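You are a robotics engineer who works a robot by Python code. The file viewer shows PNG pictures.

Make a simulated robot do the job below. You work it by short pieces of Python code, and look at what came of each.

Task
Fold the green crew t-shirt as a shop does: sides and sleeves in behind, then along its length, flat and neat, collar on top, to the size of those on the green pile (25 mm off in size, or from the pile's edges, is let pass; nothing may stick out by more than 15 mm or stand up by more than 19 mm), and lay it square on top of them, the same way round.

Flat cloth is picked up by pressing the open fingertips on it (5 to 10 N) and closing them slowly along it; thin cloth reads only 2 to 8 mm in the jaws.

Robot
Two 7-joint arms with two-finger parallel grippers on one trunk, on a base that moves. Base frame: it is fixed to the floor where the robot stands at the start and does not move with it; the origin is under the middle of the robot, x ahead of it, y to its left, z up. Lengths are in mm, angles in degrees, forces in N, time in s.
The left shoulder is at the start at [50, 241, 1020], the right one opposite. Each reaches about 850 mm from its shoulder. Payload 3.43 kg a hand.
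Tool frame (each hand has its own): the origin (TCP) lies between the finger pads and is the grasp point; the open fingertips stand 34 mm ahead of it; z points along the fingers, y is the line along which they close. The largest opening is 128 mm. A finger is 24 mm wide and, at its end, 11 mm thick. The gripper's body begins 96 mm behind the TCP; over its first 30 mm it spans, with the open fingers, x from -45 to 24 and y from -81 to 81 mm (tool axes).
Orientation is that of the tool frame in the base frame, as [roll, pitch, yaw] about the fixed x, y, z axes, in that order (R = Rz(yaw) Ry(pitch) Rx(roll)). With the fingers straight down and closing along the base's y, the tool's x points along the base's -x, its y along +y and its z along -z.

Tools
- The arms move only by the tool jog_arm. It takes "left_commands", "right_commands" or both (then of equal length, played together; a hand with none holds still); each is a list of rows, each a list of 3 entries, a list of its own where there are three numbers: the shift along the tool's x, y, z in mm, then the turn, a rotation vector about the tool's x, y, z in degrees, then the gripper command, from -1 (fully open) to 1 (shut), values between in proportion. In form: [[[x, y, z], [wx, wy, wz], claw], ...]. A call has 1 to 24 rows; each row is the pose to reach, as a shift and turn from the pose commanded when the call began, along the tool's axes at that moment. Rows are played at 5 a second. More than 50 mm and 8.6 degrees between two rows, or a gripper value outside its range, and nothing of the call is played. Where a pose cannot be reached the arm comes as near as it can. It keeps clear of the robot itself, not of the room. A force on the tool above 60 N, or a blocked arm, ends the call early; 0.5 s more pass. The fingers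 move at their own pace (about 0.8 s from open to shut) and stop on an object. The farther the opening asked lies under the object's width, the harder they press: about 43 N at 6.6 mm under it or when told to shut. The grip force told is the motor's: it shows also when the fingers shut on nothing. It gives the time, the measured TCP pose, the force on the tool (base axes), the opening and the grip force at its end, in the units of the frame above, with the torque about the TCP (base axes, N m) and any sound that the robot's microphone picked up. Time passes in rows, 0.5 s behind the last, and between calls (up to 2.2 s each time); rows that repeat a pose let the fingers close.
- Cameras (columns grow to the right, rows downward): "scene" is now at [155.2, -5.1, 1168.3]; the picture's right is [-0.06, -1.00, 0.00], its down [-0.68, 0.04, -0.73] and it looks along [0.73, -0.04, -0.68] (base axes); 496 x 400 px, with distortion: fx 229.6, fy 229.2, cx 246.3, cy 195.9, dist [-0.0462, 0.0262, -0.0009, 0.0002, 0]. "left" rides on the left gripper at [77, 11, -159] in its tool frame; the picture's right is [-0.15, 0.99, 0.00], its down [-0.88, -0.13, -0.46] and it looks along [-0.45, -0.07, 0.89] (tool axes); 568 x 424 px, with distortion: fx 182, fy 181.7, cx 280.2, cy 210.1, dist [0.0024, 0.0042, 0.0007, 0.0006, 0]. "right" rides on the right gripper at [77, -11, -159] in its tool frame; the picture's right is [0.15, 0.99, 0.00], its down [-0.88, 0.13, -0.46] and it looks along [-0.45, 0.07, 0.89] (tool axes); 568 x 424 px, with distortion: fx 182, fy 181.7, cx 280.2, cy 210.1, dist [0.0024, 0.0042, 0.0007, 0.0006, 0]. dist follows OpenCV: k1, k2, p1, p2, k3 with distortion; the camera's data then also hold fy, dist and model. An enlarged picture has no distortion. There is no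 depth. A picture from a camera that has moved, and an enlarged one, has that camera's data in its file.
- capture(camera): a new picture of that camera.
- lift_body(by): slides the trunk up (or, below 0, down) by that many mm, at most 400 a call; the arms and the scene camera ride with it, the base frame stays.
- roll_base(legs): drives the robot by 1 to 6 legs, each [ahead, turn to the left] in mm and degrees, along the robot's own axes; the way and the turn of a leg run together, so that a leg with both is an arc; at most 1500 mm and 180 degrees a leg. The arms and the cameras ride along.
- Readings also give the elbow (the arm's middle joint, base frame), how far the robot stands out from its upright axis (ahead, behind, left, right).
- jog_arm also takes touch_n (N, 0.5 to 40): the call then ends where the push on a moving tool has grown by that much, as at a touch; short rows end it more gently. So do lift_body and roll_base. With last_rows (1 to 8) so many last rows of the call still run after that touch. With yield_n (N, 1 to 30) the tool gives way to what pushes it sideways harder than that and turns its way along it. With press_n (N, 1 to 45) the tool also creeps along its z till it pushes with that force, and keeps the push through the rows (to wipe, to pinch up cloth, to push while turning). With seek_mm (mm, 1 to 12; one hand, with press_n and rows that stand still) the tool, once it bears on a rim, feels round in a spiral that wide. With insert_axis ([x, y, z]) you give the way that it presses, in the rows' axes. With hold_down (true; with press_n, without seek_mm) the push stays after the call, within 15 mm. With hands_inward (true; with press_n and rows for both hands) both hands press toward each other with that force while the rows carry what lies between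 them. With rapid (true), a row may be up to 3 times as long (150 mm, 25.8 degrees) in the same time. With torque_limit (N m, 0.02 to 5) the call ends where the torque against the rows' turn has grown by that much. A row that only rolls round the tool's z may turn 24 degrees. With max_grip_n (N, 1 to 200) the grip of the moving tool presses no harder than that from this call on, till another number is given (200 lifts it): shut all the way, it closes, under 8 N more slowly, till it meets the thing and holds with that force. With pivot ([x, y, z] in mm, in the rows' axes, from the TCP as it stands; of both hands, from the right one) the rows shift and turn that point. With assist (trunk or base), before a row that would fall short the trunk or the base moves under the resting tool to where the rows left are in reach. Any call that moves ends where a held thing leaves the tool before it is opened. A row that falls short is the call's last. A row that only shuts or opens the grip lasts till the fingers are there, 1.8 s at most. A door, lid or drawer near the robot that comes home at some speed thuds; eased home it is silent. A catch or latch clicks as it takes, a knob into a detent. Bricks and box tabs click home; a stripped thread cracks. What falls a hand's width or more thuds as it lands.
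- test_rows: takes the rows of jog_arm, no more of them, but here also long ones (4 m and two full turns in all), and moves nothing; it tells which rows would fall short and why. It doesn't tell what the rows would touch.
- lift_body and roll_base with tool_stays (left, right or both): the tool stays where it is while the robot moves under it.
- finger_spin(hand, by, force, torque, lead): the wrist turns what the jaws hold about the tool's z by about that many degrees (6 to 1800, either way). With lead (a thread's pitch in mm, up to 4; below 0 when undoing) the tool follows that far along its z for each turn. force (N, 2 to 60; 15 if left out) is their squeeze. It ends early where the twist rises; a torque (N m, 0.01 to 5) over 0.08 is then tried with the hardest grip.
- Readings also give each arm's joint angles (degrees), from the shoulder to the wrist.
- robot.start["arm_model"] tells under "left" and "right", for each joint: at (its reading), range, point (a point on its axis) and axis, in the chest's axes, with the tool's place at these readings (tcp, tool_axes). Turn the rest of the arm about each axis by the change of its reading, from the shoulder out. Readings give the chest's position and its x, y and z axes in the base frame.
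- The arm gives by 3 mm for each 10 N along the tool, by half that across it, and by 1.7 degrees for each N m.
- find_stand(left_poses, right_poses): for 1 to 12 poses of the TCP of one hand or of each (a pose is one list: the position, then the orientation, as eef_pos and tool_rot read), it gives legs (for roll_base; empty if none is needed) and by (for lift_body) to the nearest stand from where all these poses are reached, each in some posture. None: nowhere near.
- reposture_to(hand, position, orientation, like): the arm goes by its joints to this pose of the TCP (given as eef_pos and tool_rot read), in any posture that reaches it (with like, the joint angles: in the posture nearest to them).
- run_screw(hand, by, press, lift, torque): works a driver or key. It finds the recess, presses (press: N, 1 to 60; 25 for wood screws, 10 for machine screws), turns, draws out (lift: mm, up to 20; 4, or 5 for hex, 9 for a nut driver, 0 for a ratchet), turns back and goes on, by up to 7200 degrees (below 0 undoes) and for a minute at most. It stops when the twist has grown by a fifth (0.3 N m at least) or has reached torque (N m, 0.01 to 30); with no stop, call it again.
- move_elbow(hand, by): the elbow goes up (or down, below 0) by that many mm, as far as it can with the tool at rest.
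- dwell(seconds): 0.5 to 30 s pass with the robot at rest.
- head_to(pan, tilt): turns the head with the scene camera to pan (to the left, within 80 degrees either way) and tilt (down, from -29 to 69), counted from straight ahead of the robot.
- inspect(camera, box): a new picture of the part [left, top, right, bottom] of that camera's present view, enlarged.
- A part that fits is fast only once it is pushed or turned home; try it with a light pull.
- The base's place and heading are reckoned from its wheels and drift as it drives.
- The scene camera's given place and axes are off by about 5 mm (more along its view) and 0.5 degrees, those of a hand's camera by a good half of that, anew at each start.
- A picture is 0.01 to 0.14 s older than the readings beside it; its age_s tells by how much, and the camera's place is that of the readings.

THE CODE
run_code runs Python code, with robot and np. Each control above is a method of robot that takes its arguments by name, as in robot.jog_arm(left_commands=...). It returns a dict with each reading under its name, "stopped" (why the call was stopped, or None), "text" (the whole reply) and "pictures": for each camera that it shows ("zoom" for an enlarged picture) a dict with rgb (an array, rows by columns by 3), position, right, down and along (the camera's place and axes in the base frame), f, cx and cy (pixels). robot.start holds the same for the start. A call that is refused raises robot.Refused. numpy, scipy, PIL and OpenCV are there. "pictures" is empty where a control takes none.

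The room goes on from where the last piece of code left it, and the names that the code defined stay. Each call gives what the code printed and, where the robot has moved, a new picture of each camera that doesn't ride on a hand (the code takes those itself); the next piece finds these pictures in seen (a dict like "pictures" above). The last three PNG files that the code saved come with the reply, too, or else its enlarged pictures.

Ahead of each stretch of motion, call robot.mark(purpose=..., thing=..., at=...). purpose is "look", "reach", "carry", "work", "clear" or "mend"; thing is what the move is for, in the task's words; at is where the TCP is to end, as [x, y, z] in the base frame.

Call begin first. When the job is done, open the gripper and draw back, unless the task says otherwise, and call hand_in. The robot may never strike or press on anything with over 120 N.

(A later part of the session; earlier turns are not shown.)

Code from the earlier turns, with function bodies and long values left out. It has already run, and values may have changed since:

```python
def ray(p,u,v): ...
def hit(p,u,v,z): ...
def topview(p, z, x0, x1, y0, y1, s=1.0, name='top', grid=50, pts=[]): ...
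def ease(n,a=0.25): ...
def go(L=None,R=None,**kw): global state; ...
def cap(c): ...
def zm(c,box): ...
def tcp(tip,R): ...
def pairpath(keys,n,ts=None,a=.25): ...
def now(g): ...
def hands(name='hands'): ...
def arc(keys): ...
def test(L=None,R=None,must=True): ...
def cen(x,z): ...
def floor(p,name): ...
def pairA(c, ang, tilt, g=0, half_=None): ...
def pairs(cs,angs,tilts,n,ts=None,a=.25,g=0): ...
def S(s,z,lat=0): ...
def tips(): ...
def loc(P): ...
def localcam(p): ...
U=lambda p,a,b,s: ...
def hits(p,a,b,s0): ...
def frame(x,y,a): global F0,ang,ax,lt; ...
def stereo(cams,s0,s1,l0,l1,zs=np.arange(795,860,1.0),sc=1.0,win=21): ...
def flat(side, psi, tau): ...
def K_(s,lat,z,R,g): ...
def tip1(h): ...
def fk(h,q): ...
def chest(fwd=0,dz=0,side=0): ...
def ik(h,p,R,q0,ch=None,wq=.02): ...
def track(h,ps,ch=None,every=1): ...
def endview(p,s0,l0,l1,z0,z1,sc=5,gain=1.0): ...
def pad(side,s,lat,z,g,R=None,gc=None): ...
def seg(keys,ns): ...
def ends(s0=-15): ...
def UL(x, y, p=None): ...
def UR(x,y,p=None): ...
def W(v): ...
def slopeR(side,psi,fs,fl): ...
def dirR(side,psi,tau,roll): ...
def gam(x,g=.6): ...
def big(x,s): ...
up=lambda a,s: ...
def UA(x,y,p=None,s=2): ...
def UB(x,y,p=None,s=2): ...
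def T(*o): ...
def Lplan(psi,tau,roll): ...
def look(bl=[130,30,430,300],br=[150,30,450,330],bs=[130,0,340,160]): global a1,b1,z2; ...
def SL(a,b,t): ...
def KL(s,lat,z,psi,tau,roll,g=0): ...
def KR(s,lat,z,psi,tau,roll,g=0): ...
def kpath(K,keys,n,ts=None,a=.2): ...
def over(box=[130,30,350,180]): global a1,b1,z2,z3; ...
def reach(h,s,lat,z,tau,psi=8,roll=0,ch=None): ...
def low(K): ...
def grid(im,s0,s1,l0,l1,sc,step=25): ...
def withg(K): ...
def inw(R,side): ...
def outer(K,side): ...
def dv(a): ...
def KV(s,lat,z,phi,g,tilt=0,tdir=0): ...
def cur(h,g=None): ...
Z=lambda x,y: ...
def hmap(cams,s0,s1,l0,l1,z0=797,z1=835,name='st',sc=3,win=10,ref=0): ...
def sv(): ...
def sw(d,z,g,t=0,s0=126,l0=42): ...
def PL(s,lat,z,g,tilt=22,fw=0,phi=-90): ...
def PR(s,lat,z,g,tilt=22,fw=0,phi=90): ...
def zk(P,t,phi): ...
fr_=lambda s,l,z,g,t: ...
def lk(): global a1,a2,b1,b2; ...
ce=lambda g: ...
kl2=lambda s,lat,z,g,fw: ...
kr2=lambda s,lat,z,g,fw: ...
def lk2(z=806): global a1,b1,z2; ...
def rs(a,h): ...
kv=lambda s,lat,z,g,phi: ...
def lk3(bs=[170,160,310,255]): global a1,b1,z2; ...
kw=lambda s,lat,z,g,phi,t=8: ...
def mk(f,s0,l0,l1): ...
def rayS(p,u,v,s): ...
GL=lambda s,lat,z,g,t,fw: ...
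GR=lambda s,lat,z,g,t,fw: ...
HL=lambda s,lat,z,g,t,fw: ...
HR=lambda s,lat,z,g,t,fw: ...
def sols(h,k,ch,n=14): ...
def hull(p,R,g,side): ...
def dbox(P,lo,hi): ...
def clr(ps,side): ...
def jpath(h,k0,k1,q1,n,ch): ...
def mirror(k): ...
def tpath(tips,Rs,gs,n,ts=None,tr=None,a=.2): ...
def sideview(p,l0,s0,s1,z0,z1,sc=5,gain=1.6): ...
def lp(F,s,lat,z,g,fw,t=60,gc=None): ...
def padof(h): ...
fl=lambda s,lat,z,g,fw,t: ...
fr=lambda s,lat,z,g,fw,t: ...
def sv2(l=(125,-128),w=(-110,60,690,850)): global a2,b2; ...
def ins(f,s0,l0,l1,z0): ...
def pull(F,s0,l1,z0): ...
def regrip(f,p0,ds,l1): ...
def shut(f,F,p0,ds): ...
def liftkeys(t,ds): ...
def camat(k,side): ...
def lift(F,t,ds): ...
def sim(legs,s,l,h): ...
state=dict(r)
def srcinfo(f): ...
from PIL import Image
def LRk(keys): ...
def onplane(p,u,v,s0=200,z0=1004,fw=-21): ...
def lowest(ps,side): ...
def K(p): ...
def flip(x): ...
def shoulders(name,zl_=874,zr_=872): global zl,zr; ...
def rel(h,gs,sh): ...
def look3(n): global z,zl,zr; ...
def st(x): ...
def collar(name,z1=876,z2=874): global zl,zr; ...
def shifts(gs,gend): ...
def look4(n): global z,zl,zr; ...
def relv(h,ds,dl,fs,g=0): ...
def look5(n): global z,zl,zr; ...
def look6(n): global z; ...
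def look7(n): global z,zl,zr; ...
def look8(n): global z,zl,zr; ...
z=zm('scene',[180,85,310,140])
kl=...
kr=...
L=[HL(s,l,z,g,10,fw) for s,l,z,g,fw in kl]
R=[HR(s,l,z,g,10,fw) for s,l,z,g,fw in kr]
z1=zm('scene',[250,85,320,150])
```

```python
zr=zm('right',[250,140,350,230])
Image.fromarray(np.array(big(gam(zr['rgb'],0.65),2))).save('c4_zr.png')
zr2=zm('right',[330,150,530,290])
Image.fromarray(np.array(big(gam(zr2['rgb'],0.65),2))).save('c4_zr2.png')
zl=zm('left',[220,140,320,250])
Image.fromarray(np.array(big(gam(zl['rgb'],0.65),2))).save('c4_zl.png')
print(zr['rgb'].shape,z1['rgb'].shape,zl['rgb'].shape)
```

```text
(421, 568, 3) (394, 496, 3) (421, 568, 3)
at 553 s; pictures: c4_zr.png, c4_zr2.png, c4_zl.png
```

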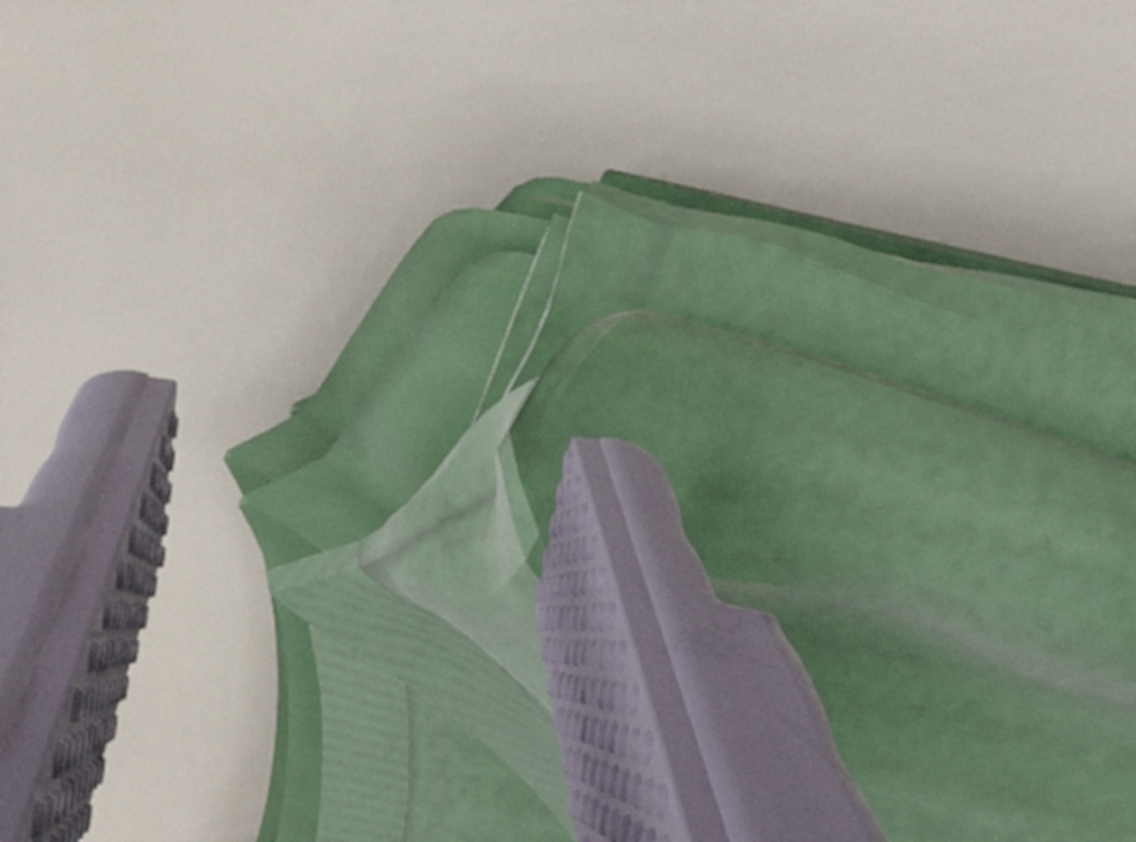

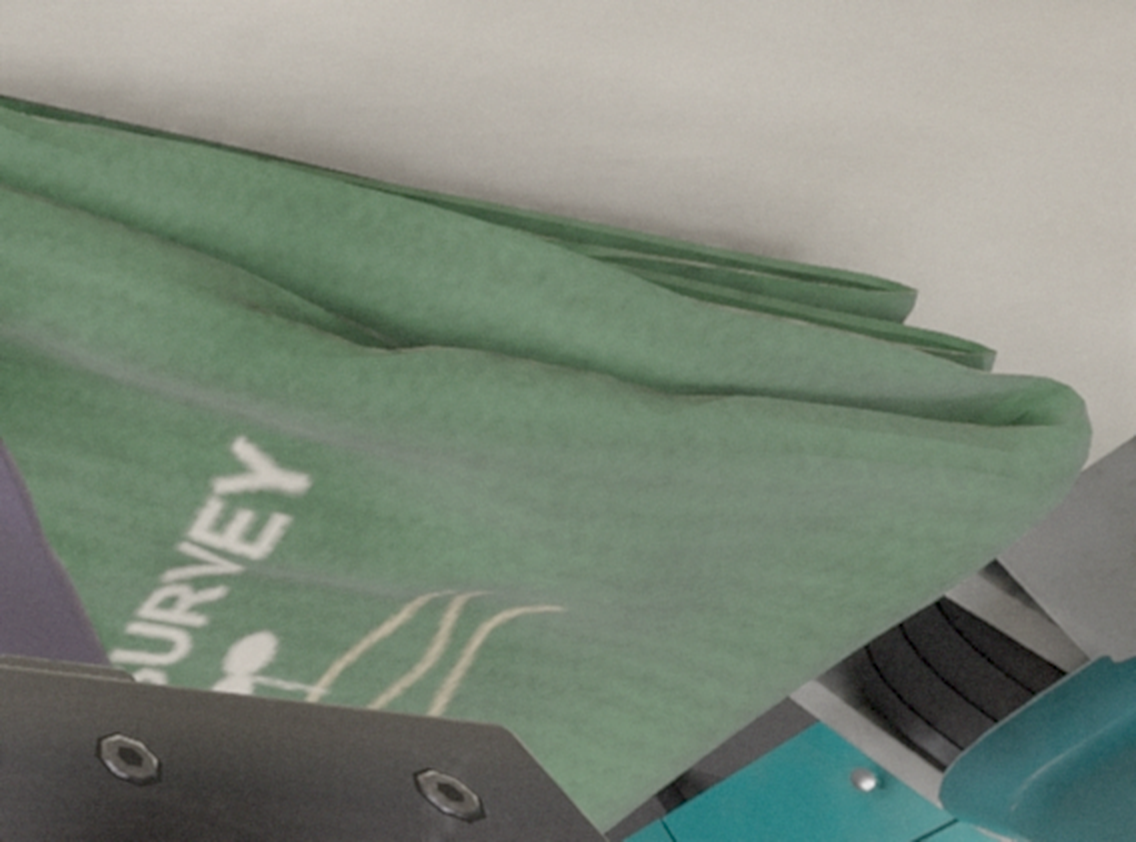

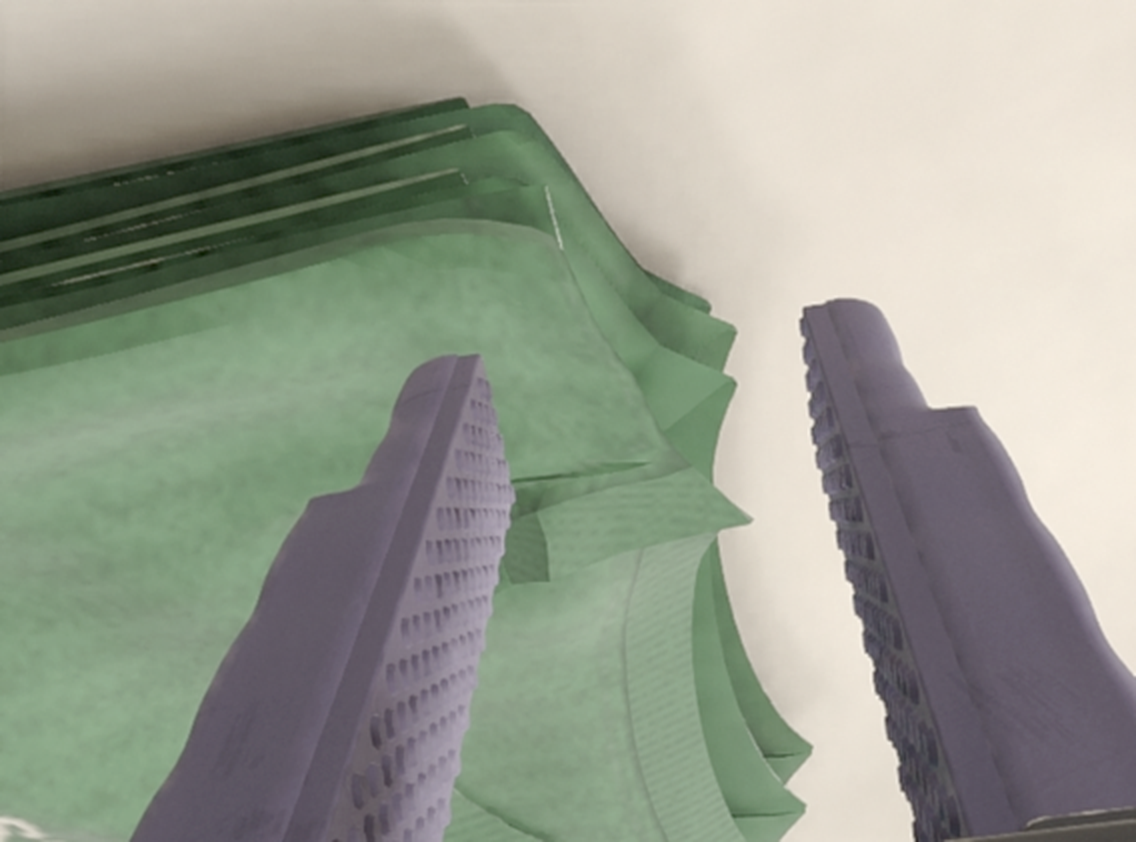

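```python
def tri2(obs):
    A=np.zeros((3,3));b=np.zeros(3);rs=[]
    for p,u,v in obs:
        o,r=ray(p,u,v);r=r/np.linalg.norm(r);M=np.eye(3)-np.outer(r,r);A+=M;b+=M@o;rs.append((o,M))
    P=np.linalg.solve(A,b);return loc(P),[round(float(np.linalg.norm(M@(P-o))),1) for o,M in rs]
print('peak',tri2([(z1,638/2,189/2),(zr,537/2,379/2)]))
print('peak2',tri2([(z1,543/2,201/2),(zr,497/2,450/2)]))
print('collar tip R',tri2([(z1,331/2,217/2),(zr,268/2,572/2)]))
print('hem corner R',tri2([(z1,693/2,338/2),(zr,580/2,192/2)]))
print('collar seam',tri2([(z1,388/2,245/2),(zr,360/2,545/2)]))
print('ridge pt',tri2([(z1,425/2,305/2),(zr,505/2,588/2)]))
for u,v in [(620,312),(700,322),(900,388),(1130,462)]:
    print([loc(hit(zr,u/2,v/2,zz)) for zz in (870,880)])
z2=zm('scene',[190,85,260,150])
Image.fromarray(np.array(big(gam(z2['rgb'],0.65),2))).save('c4_zs2.png')
```

```text
peak (array([ 315.3, -134.4,  894.5]), [4.5, 4.5])
peak2 (array([ 319. , -117.1,  888.3]), [5.6, 5.6])
collar tip R (array([352.1, -74.5, 865.2]), [1.6, 1.6])
hem corner R (array([ 313.8, -151.5,  861.6]), [3.3, 3.3])
collar seam (array([336.6, -85.9, 868.5]), [2.0, 2.0])
ridge pt (array([309.8, -89.4, 874.3]), [0.0, 0.0])
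[array([ 302.5, -140.6,  870. ]), array([ 303.2, -145.1,  880. ])]
[array([ 290.3, -141.7,  870. ]), array([ 291.5, -146.1,  880. ])]
[array([ 257.9, -137.8,  870. ]), array([ 260.5, -142.3,  880. ])]
[array([ 220.3, -133.5,  870. ]), array([ 224.4, -138.3,  880. ])]
at 553 s; pictures: c4_zs2.png
```

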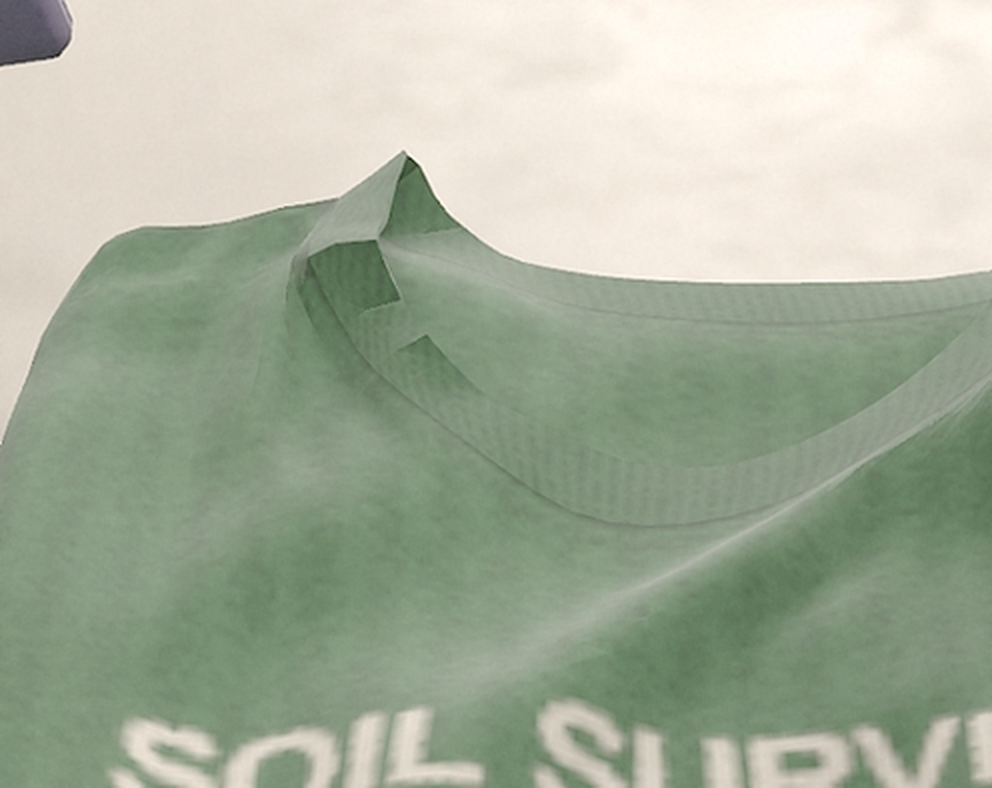

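```python
print('L collar tip',tri2([(z2,404/2,151/2),(zl,751/2,519/2)]))
print('L kink',tri2([(z2,378/2,240/2),(zl,549/2,581/2)]), tri2([(z2,308/2,257/2),(zl,541/2,514/2)]))
print('L corner',tri2([(z2,118/2,234/2),(zl,556/2,240/2)]))
print(state['right_opening'] if 'right_opening' in state else [k for k in state if k.startswith('right')])
R=kpath(HR,[(331.4,-139.5,938,45,10,7),(260,-115,935,65,5,3),(180,-92,908,80,0,0)],9)
test(None,R)
```

```text
L collar tip (array([350.2,  67.3, 882.9]), [0.4, 0.4])
L kink (array([306.7,  68.7, 891. ]), [0.4, 0.4]) (array([307.9,  83. , 886.7]), [1.1, 1.1])
L corner (array([324.5, 129.8, 876.9]), [4.2, 4.2])
45.7
every row is in reach
at 553 s; pictures: scene
```

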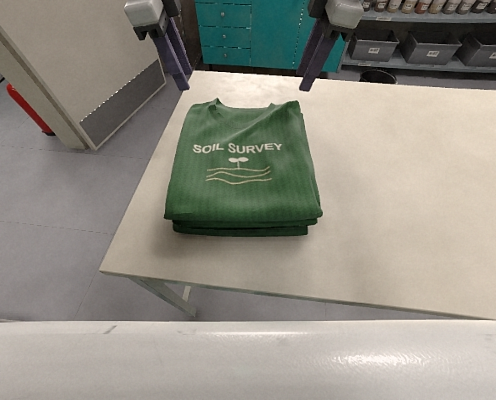

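```python
robot.mark(purpose='mend',thing='front of the green t-shirt: smooth it to the right',at=[float(x) for x in R[-1][0]])
r=go(None,R)
a,b=hands('c4_h2')
zr=zm('right',[130,90,430,280])
Image.fromarray(np.array(big(gam(zr['rgb'],0.65),2.2))).save('c4_zr3.png')
im=grid(topview(localcam(b),875,-20,370,-190,0,3,None,0),-20,370,-190,0,3,10)
Image.fromarray(np.array(im)).save('c4_t3.png')
```

```text
t 555.1 stopped None
left [1614.9, -81.2, 971.4] [172.7, 9.8, 7.5] F [-0.8, 1.9, 1.0] open 45.1 0.0 q [109.9, 9.6, -120.3, 36.1, -50.5, 80.9, 110.1] elb [1699.0, 250.0, 1185.0]
right [1365.0, 28.0, 942.0] [-179.4, 0.3, -171.4] F [-0.2, 0.1, 1.0] open 78.9 0.1 q [123.5, 14.9, -124.9, 80.9, -52.9, 73.7, 141.0] elb [1119.9, 192.0, 1248.0]
{"right joints allow a turn about the tool's z of": [40.0, -320.0], 'trunk travel left (down, up)': [-261.0, 140.0], 'robot x, y, heading': [1370.4, 547.6, -81.1], 'stands out': [710.0, 280.0, 350.0, 380.0], 'chest position': [1372.3, 545.8, 1089.7], 'head pan, tilt': [-0.1, 54.9], 'stops so far': 1}
at 555 s; pictures: scene, c4_h2.png, c4_zr3.png, c4_t3.png
```

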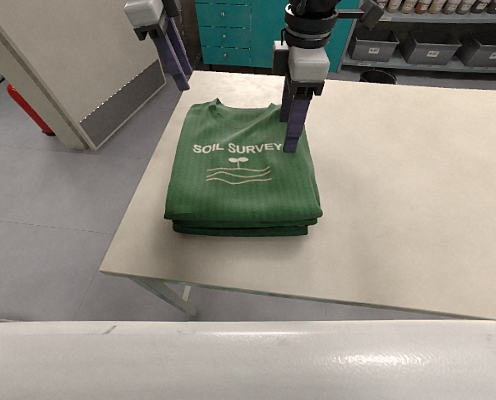

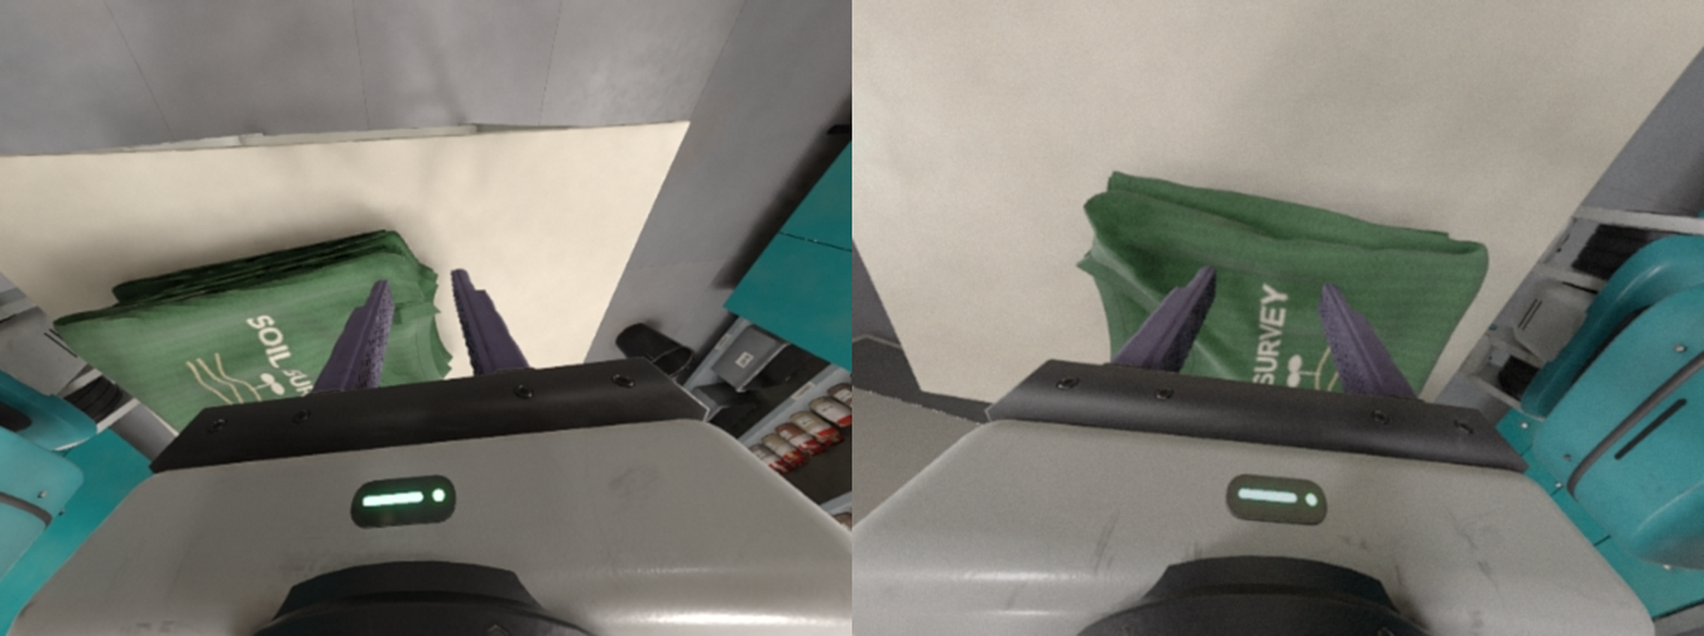

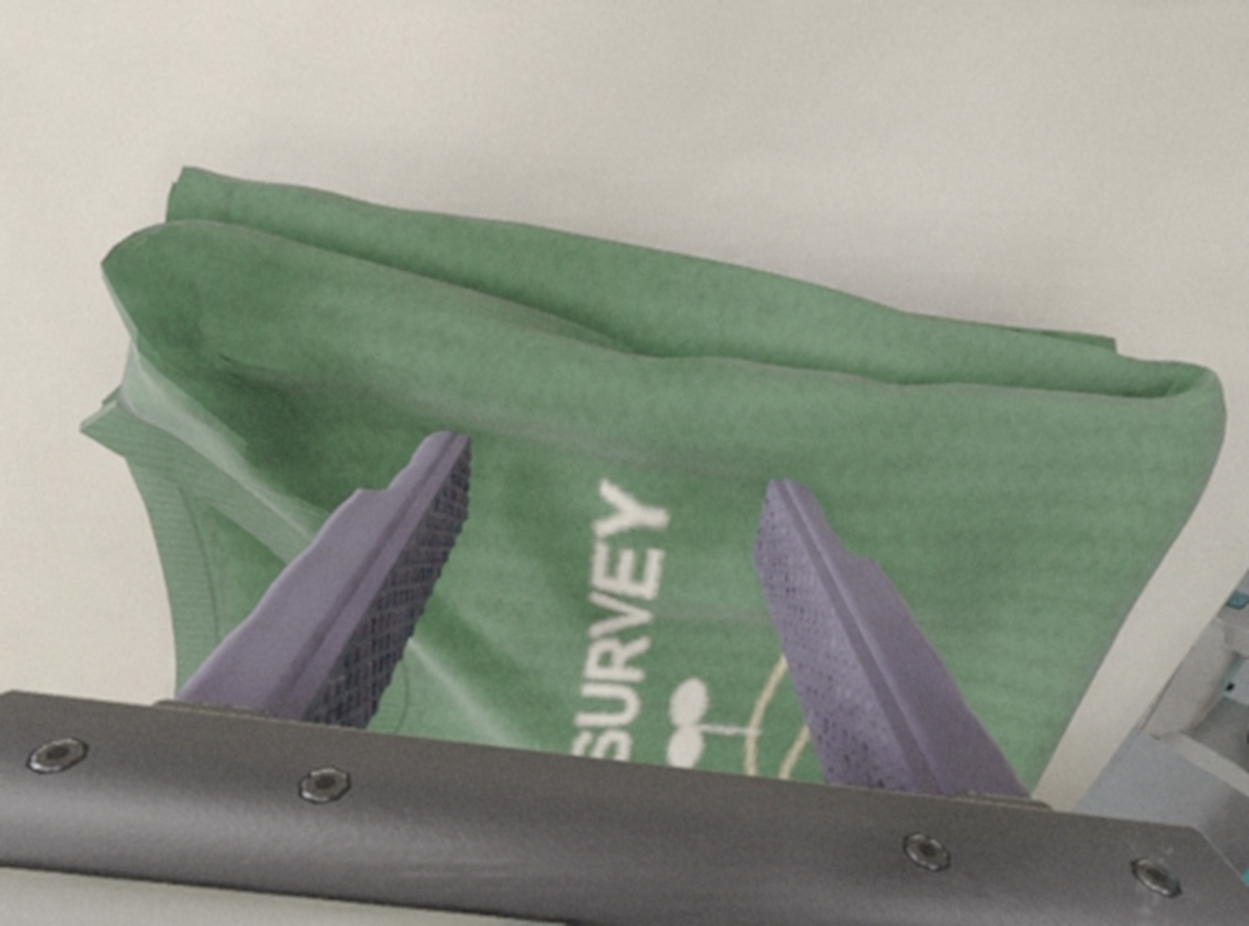

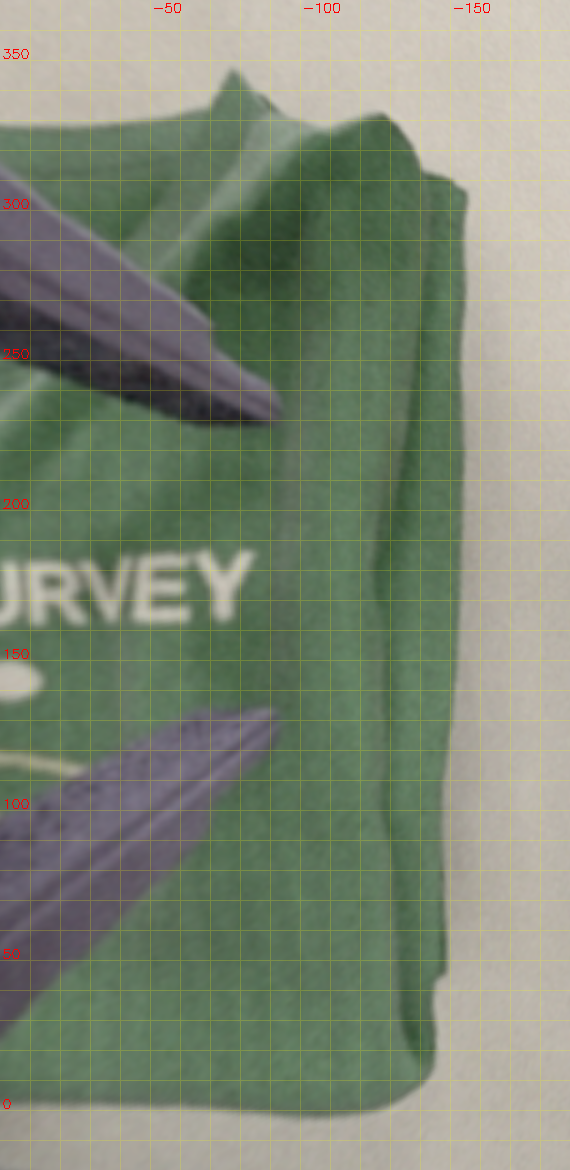

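```python
robot.mark(purpose='work',thing='smooth the front of the green t-shirt to the right',at=[float(x) for x in HR(180,-114,869,79,0,0)[0]])
R=kpath(HR,[(180,-92,908,80,0,0),(180,-90,879,80,0,0)],4)
r=go(None,R)
R=[HR(180,-90,zz,80,0,0) for zz in (876,873,871,869,867,865)]
r=go(None,R,touch_n=6)
print(tip1('right'))
zr=zm('right',[130,90,430,280])
Image.fromarray(np.array(big(gam(zr['rgb'],0.65),2.2))).save('c4_zr4.png')
```

```text
t 556.2 stopped None
left [1615.1, -81.3, 971.4] [172.7, 9.8, 7.5] F [-0.6, 1.8, 1.1] open 45.1 0.1 q [109.9, 9.6, -120.3, 36.1, -50.5, 80.9, 110.1] elb [1699.0, 250.0, 1185.0]
right [1366.6, 28.5, 912.7] [179.6, 0.0, -170.5] F [0.3, 0.8, 1.1] open 78.9 0.1 q [120.5, 14.2, -125.9, 81.0, -54.2, 71.5, 140.7] elb [1125.0, 184.0, 1234.0]
{"right joints allow a turn about the tool's z of": [40.0, -320.0], 'trunk travel left (down, up)': [-261.0, 140.0], 'robot x, y, heading': [1370.4, 547.6, -81.1], 'stands out': [710.0, 280.0, 350.0, 370.0], 'chest position': [1372.4, 545.8, 1089.7], 'head pan, tilt': [-0.1, 54.9], 'stops so far': 1}
t 558.1 stopped stopped in row 6 (right hand): the force on the tool changed by as much as was asked; the commanded pose now lies on the row's line, as far along as the tool got
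left [1615.0, -80.7, 971.9] [172.7, 9.8, 7.5] F [-0.7, 2.3, 1.8] open 45.1 0.0 q [110.0, 9.7, -120.3, 36.3, -50.5, 80.9, 110.2] elb [1699.0, 250.0, 1185.0]
right [1367.2, 28.9, 904.6] [-179.9, 0.0, -171.0] F [-2.1, 0.2, 6.1] open 78.9 0.1 q [120.0, 14.1, -126.3, 81.7, -55.0, 70.1, 141.8] elb [1126.0, 183.0, 1232.0]
{"right joints allow a turn about the tool's z of": [40.0, -320.0], 'trunk travel left (down, up)': [-261.0, 140.0], 'robot x, y, heading': [1370.4, 547.6, -81.1], 'stands out': [710.0, 280.0, 350.0, 370.0], 'chest position': [1372.4, 546.1, 1089.6], 'head pan, tilt': [-0.1, 54.9], 'stops so far': 1, 'stopped in row 6 (right hand)': "the force on the tool changed by as much as was asked; the commanded pose now lies on the row's line, as far along as the tool got"}
[179.5 -89.5 870.6]
at 558 s; pictures: scene, c4_zr4.png
```

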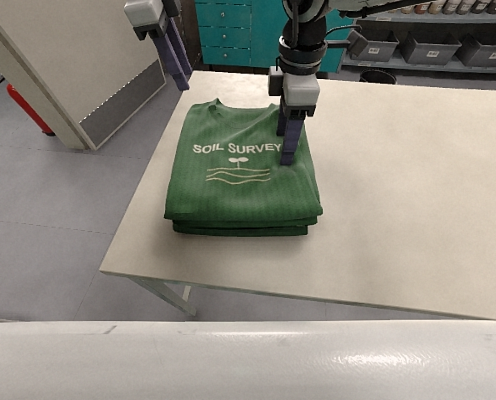

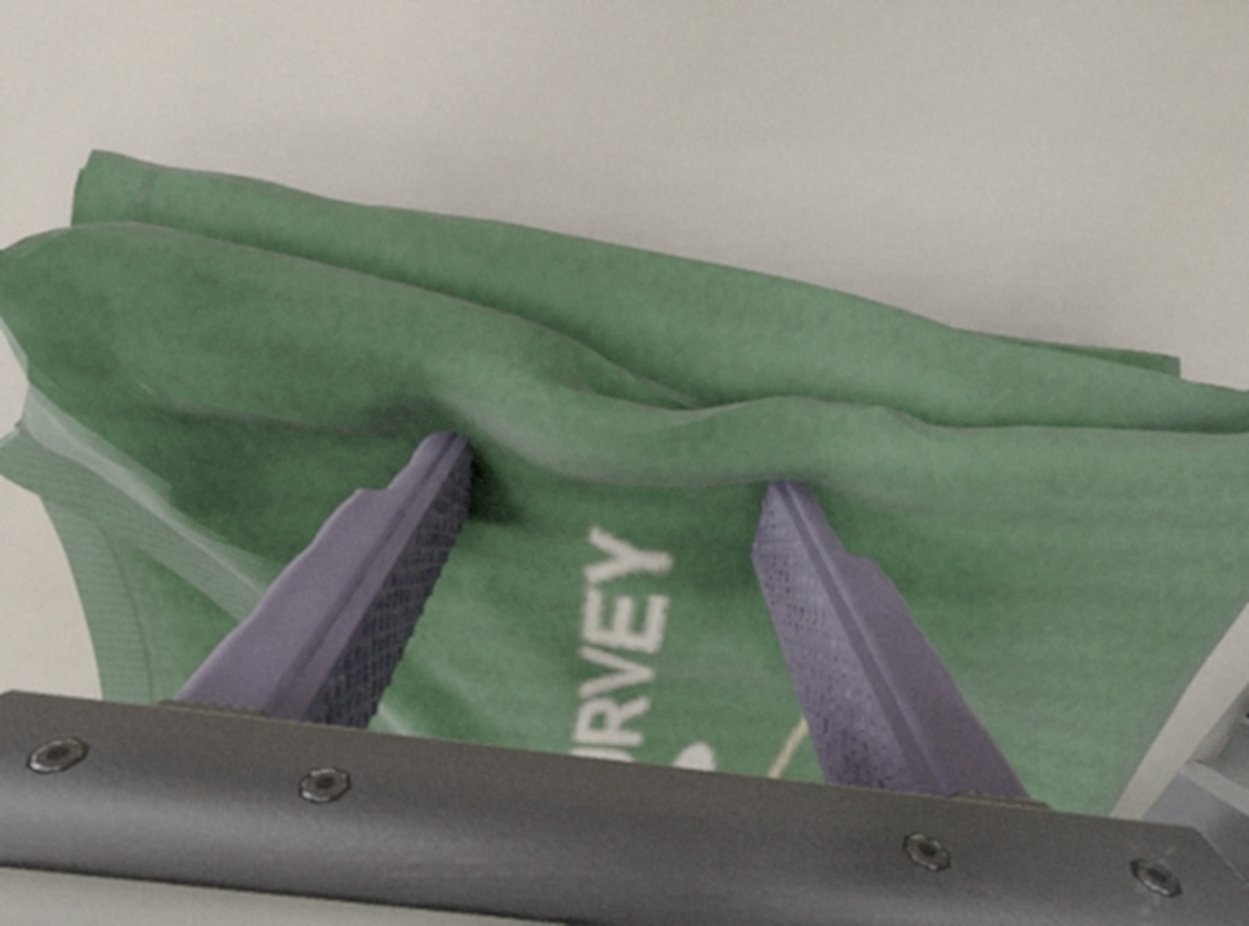

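```python
r=go(None,relv('right',0,-22,ease(6),79))
print(tip1('right'))
def rview(n):
    global zr,z
    b=cap('right')
    im=grid(topview(localcam(b),875,-20,370,-190,0,2.4,None,0),-20,370,-190,0,2.4,10)
    z=zm('scene',[140,70,350,250])
    sc=np.array(big(gam(z['rgb'],0.65),2.3))
    im=np.array(im);H=max(im.shape[0],sc.shape[0])
    pad=lambda a:np.pad(a,((0,H-a.shape[0]),(0,0),(0,0)))
    Image.fromarray(np.hstack([pad(sc),pad(im)])).save('c4_v%d.png'%n)
    zr=zm('right',[100,80,460,290])
    Image.fromarray(np.array(big(gam(zr['rgb'],0.65),2.2))).save('c4_r%d.png'%n)
rview(1)
```

```text
t 559.7 stopped None
left [1615.2, -80.8, 971.8] [172.7, 9.9, 7.5] F [-0.9, 2.1, 1.8] open 45.1 0.0 q [110.0, 9.7, -120.3, 36.3, -50.5, 80.9, 110.2] elb [1699.0, 250.0, 1186.0]
right [1346.5, 25.9, 904.6] [-179.8, 0.2, -171.1] F [2.6, 0.8, 3.0] open 78.7 0.0 q [120.8, 17.4, -127.2, 84.0, -55.9, 69.6, 140.7] elb [1107.0, 185.0, 1233.0]
{"right joints allow a turn about the tool's z of": [40.0, -320.0], 'trunk travel left (down, up)': [-261.0, 140.0], 'robot x, y, heading': [1370.4, 547.6, -81.1], 'stands out': [710.0, 280.0, 350.0, 390.0], 'chest position': [1372.6, 546.0, 1089.7], 'head pan, tilt': [-0.1, 54.9], 'stops so far': 1}
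[ 179.3 -110.3  870.6]
at 560 s; pictures: scene, c4_v1.png, c4_r1.png
```

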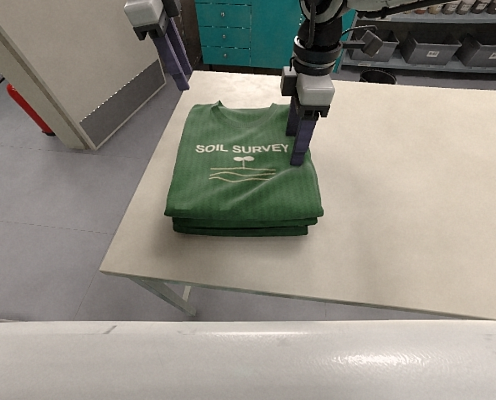

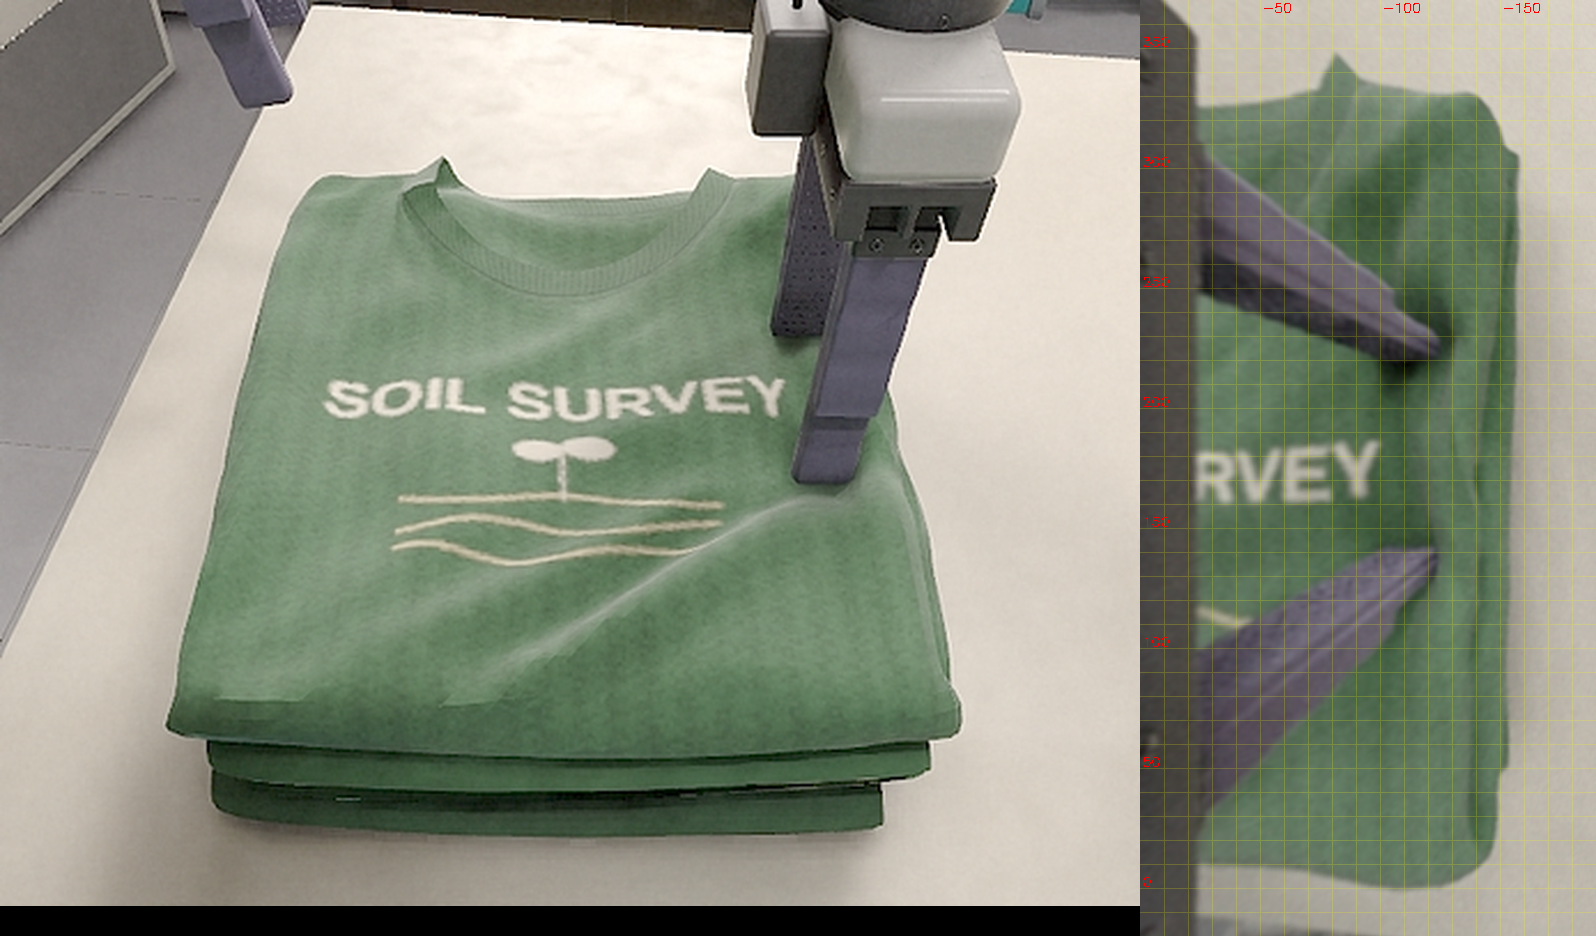

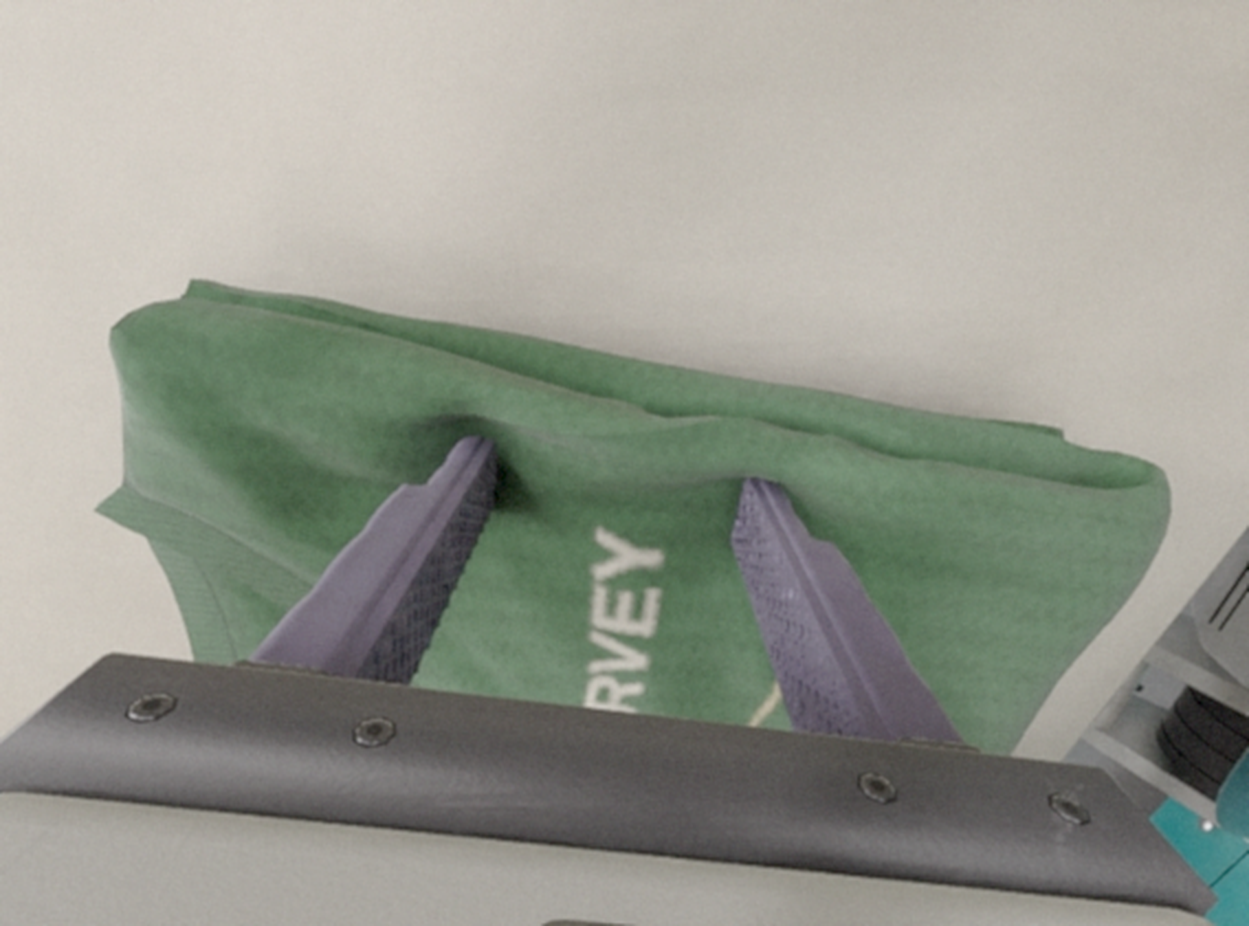

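```python
robot.mark(purpose='clear',thing='green t-shirt',at=[float(x) for x in HR(180,-112,915,79,0,0)[0]])
R=kpath(HR,[(179.5,-111.5,871,79,0,0),(180,-112,915,79,0,0)],5)
r=go(None,R)
rview(2)
```

```text
t 561.6 stopped None
left [1615.0, -81.0, 971.7] [172.7, 9.8, 7.5] F [-0.4, 2.5, 1.9] open 45.1 0.1 q [110.0, 9.7, -120.3, 36.3, -50.5, 80.9, 110.2] elb [1699.0, 250.0, 1186.0]
right [1343.9, 23.8, 947.7] [179.7, -0.3, -171.1] F [-0.4, 1.6, 0.0] open 78.9 0.0 q [123.9, 17.4, -125.1, 81.1, -53.2, 75.8, 138.7] elb [1106.0, 193.0, 1248.0]
{"right joints allow a turn about the tool's z of": [40.0, -320.0], 'trunk travel left (down, up)': [-261.0, 140.0], 'robot x, y, heading': [1370.4, 547.6, -81.1], 'stands out': [710.0, 280.0, 350.0, 390.0], 'chest position': [1372.4, 545.8, 1089.7], 'head pan, tilt': [-0.1, 54.9], 'stops so far': 1}
at 562 s; pictures: scene, c4_v2.png, c4_r2.png
```

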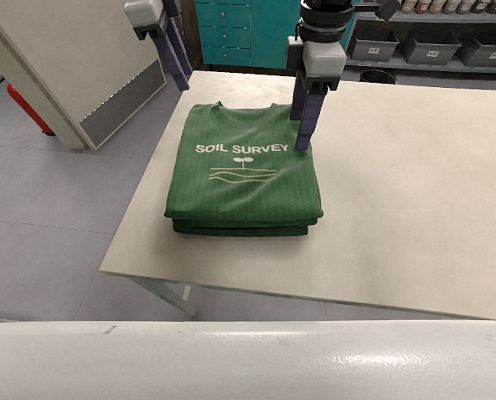

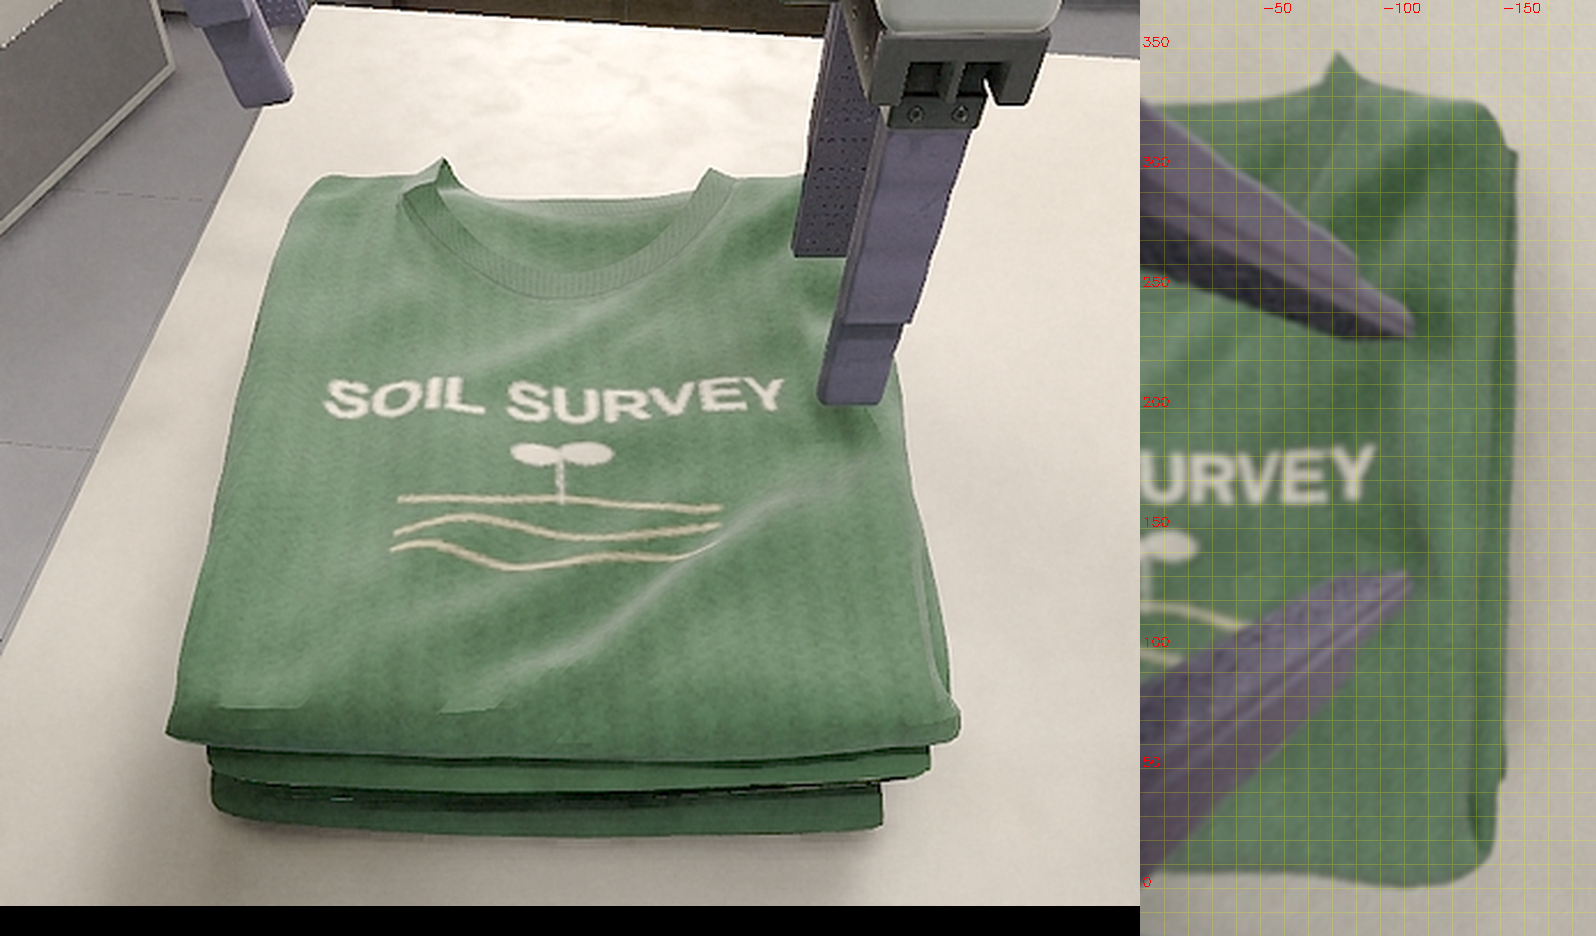

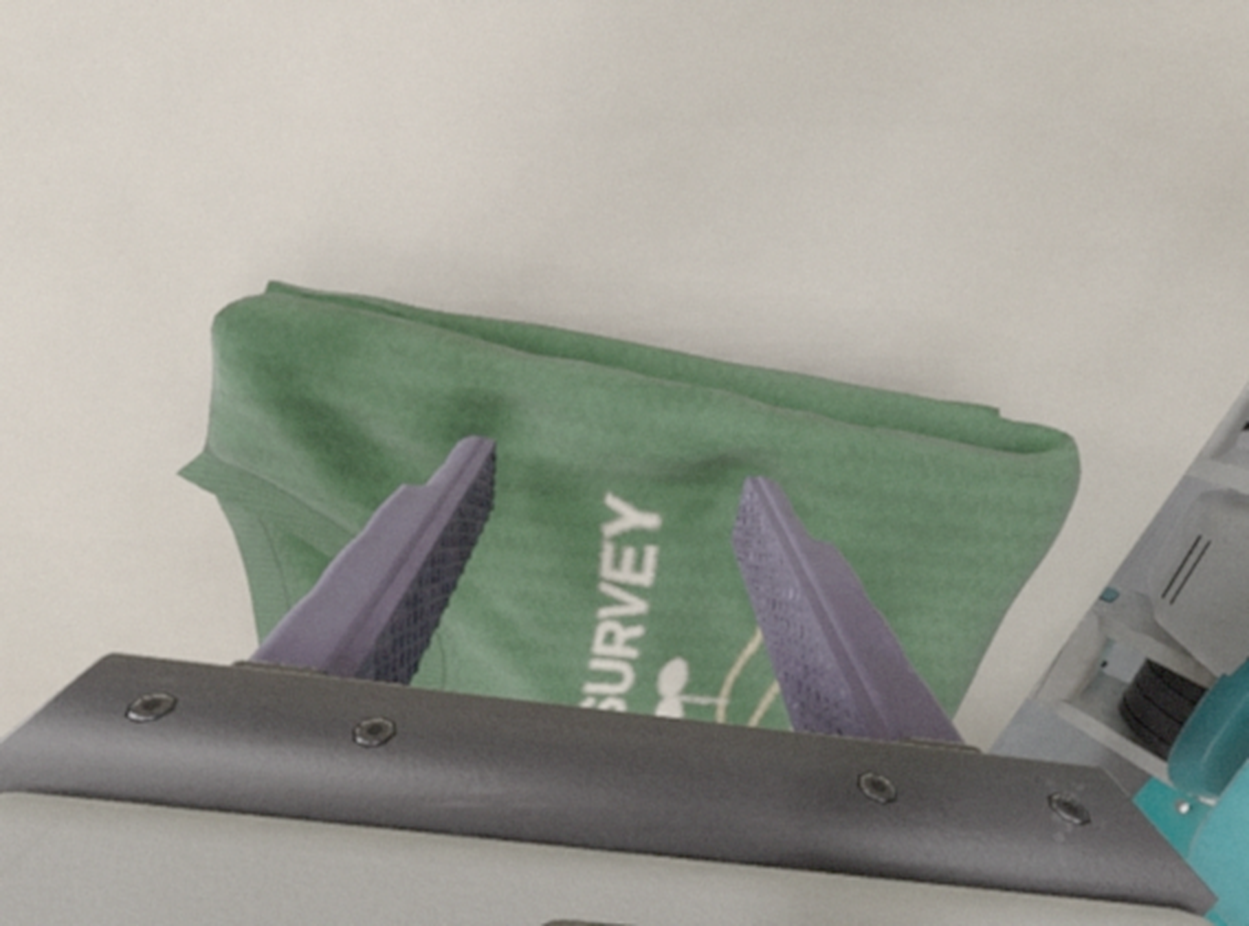

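```python
p=cap('scene')
for u,v in [(87,148),(165,85),(0,100),(45,135)]: print('floor',loc(hit(p,u,v,0)))
for u,v in [(99,270),(192,72)]: print('table',loc(hit(p,u,v,799)))
keys=[(331.8,131.8,938,45,10,7),(290,190,935,45,35,4),(220,250,890,45,68,1),(170,275,830,45,95,0)]
L=kpath(HL,keys,20)
test(L,None,must=False)
P,Rr,g=L[-1];print(loc(P+Rr.apply([77,11,-159])),loc(P+Rr.apply([0,0,-300])))
for P,Rr,g in L: print(loc(P+Rr.apply([0,0,34])),loc(P+Rr.apply([-45,0,-96])))
```

```text
floor [1080.1 1198.3    0. ]
floor [1946.2  774.8    0. ]
floor [1686.1 2215.7    0. ]
floor [1226.  1593.4    0. ]
table [-66.9 267.3 799. ]
table [639.4 187.1 799. ]
every row is in reach
[181.  460.6 736.5] [170.  607.7 800.9]
[330.6 134.1 938. ] [ 314.3  114.4 1073.2]
[328.  139.  937.9] [ 312.3  123.8 1073.8]
[323.6 146.6 937.8] [ 308.7  138.3 1074.3]
[317.  156.5 937.4] [ 303.3  158.1 1074.3]
[309.3 166.9 936.8] [ 296.9  179.4 1073.3]
[300.9 177.4 936.1] [ 289.9  201.1 1071.2]
[291.8 187.9 935.2] [ 282.3  223.3 1067.8]
[281.6 199.  932.8] [ 273.6  246.5 1061.6]
[269.2 211.  926.8] [ 262.9  271.5 1050.1]
[255.6 223.1 918.1] [ 250.9  296.6 1034.3]
[241.9 234.4 908.1] [ 238.6  320.1 1015.6]
[228.9 244.1 897.7] [226.8 340.6 995.7]
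[217.8 251.4 888. ] [216.3 356.8 976.3]
[207.6 257.5 878.4] [206.7 370.5 956.8]
[198.  263.1 868.2] [197.5 382.5 936.3]
[189.  267.9 857.4] [188.7 392.7 915.2]
[180.9 271.6 846.7] [180.8 400.6 894.6]
[175.2 273.7 838.3] [175.1 405.2 878.8]
[171.6 274.7 832.7] [171.6 407.5 868.4]
[170. 275. 830.] [170.  408.4 863.5]
at 562 s; pictures: scene
```

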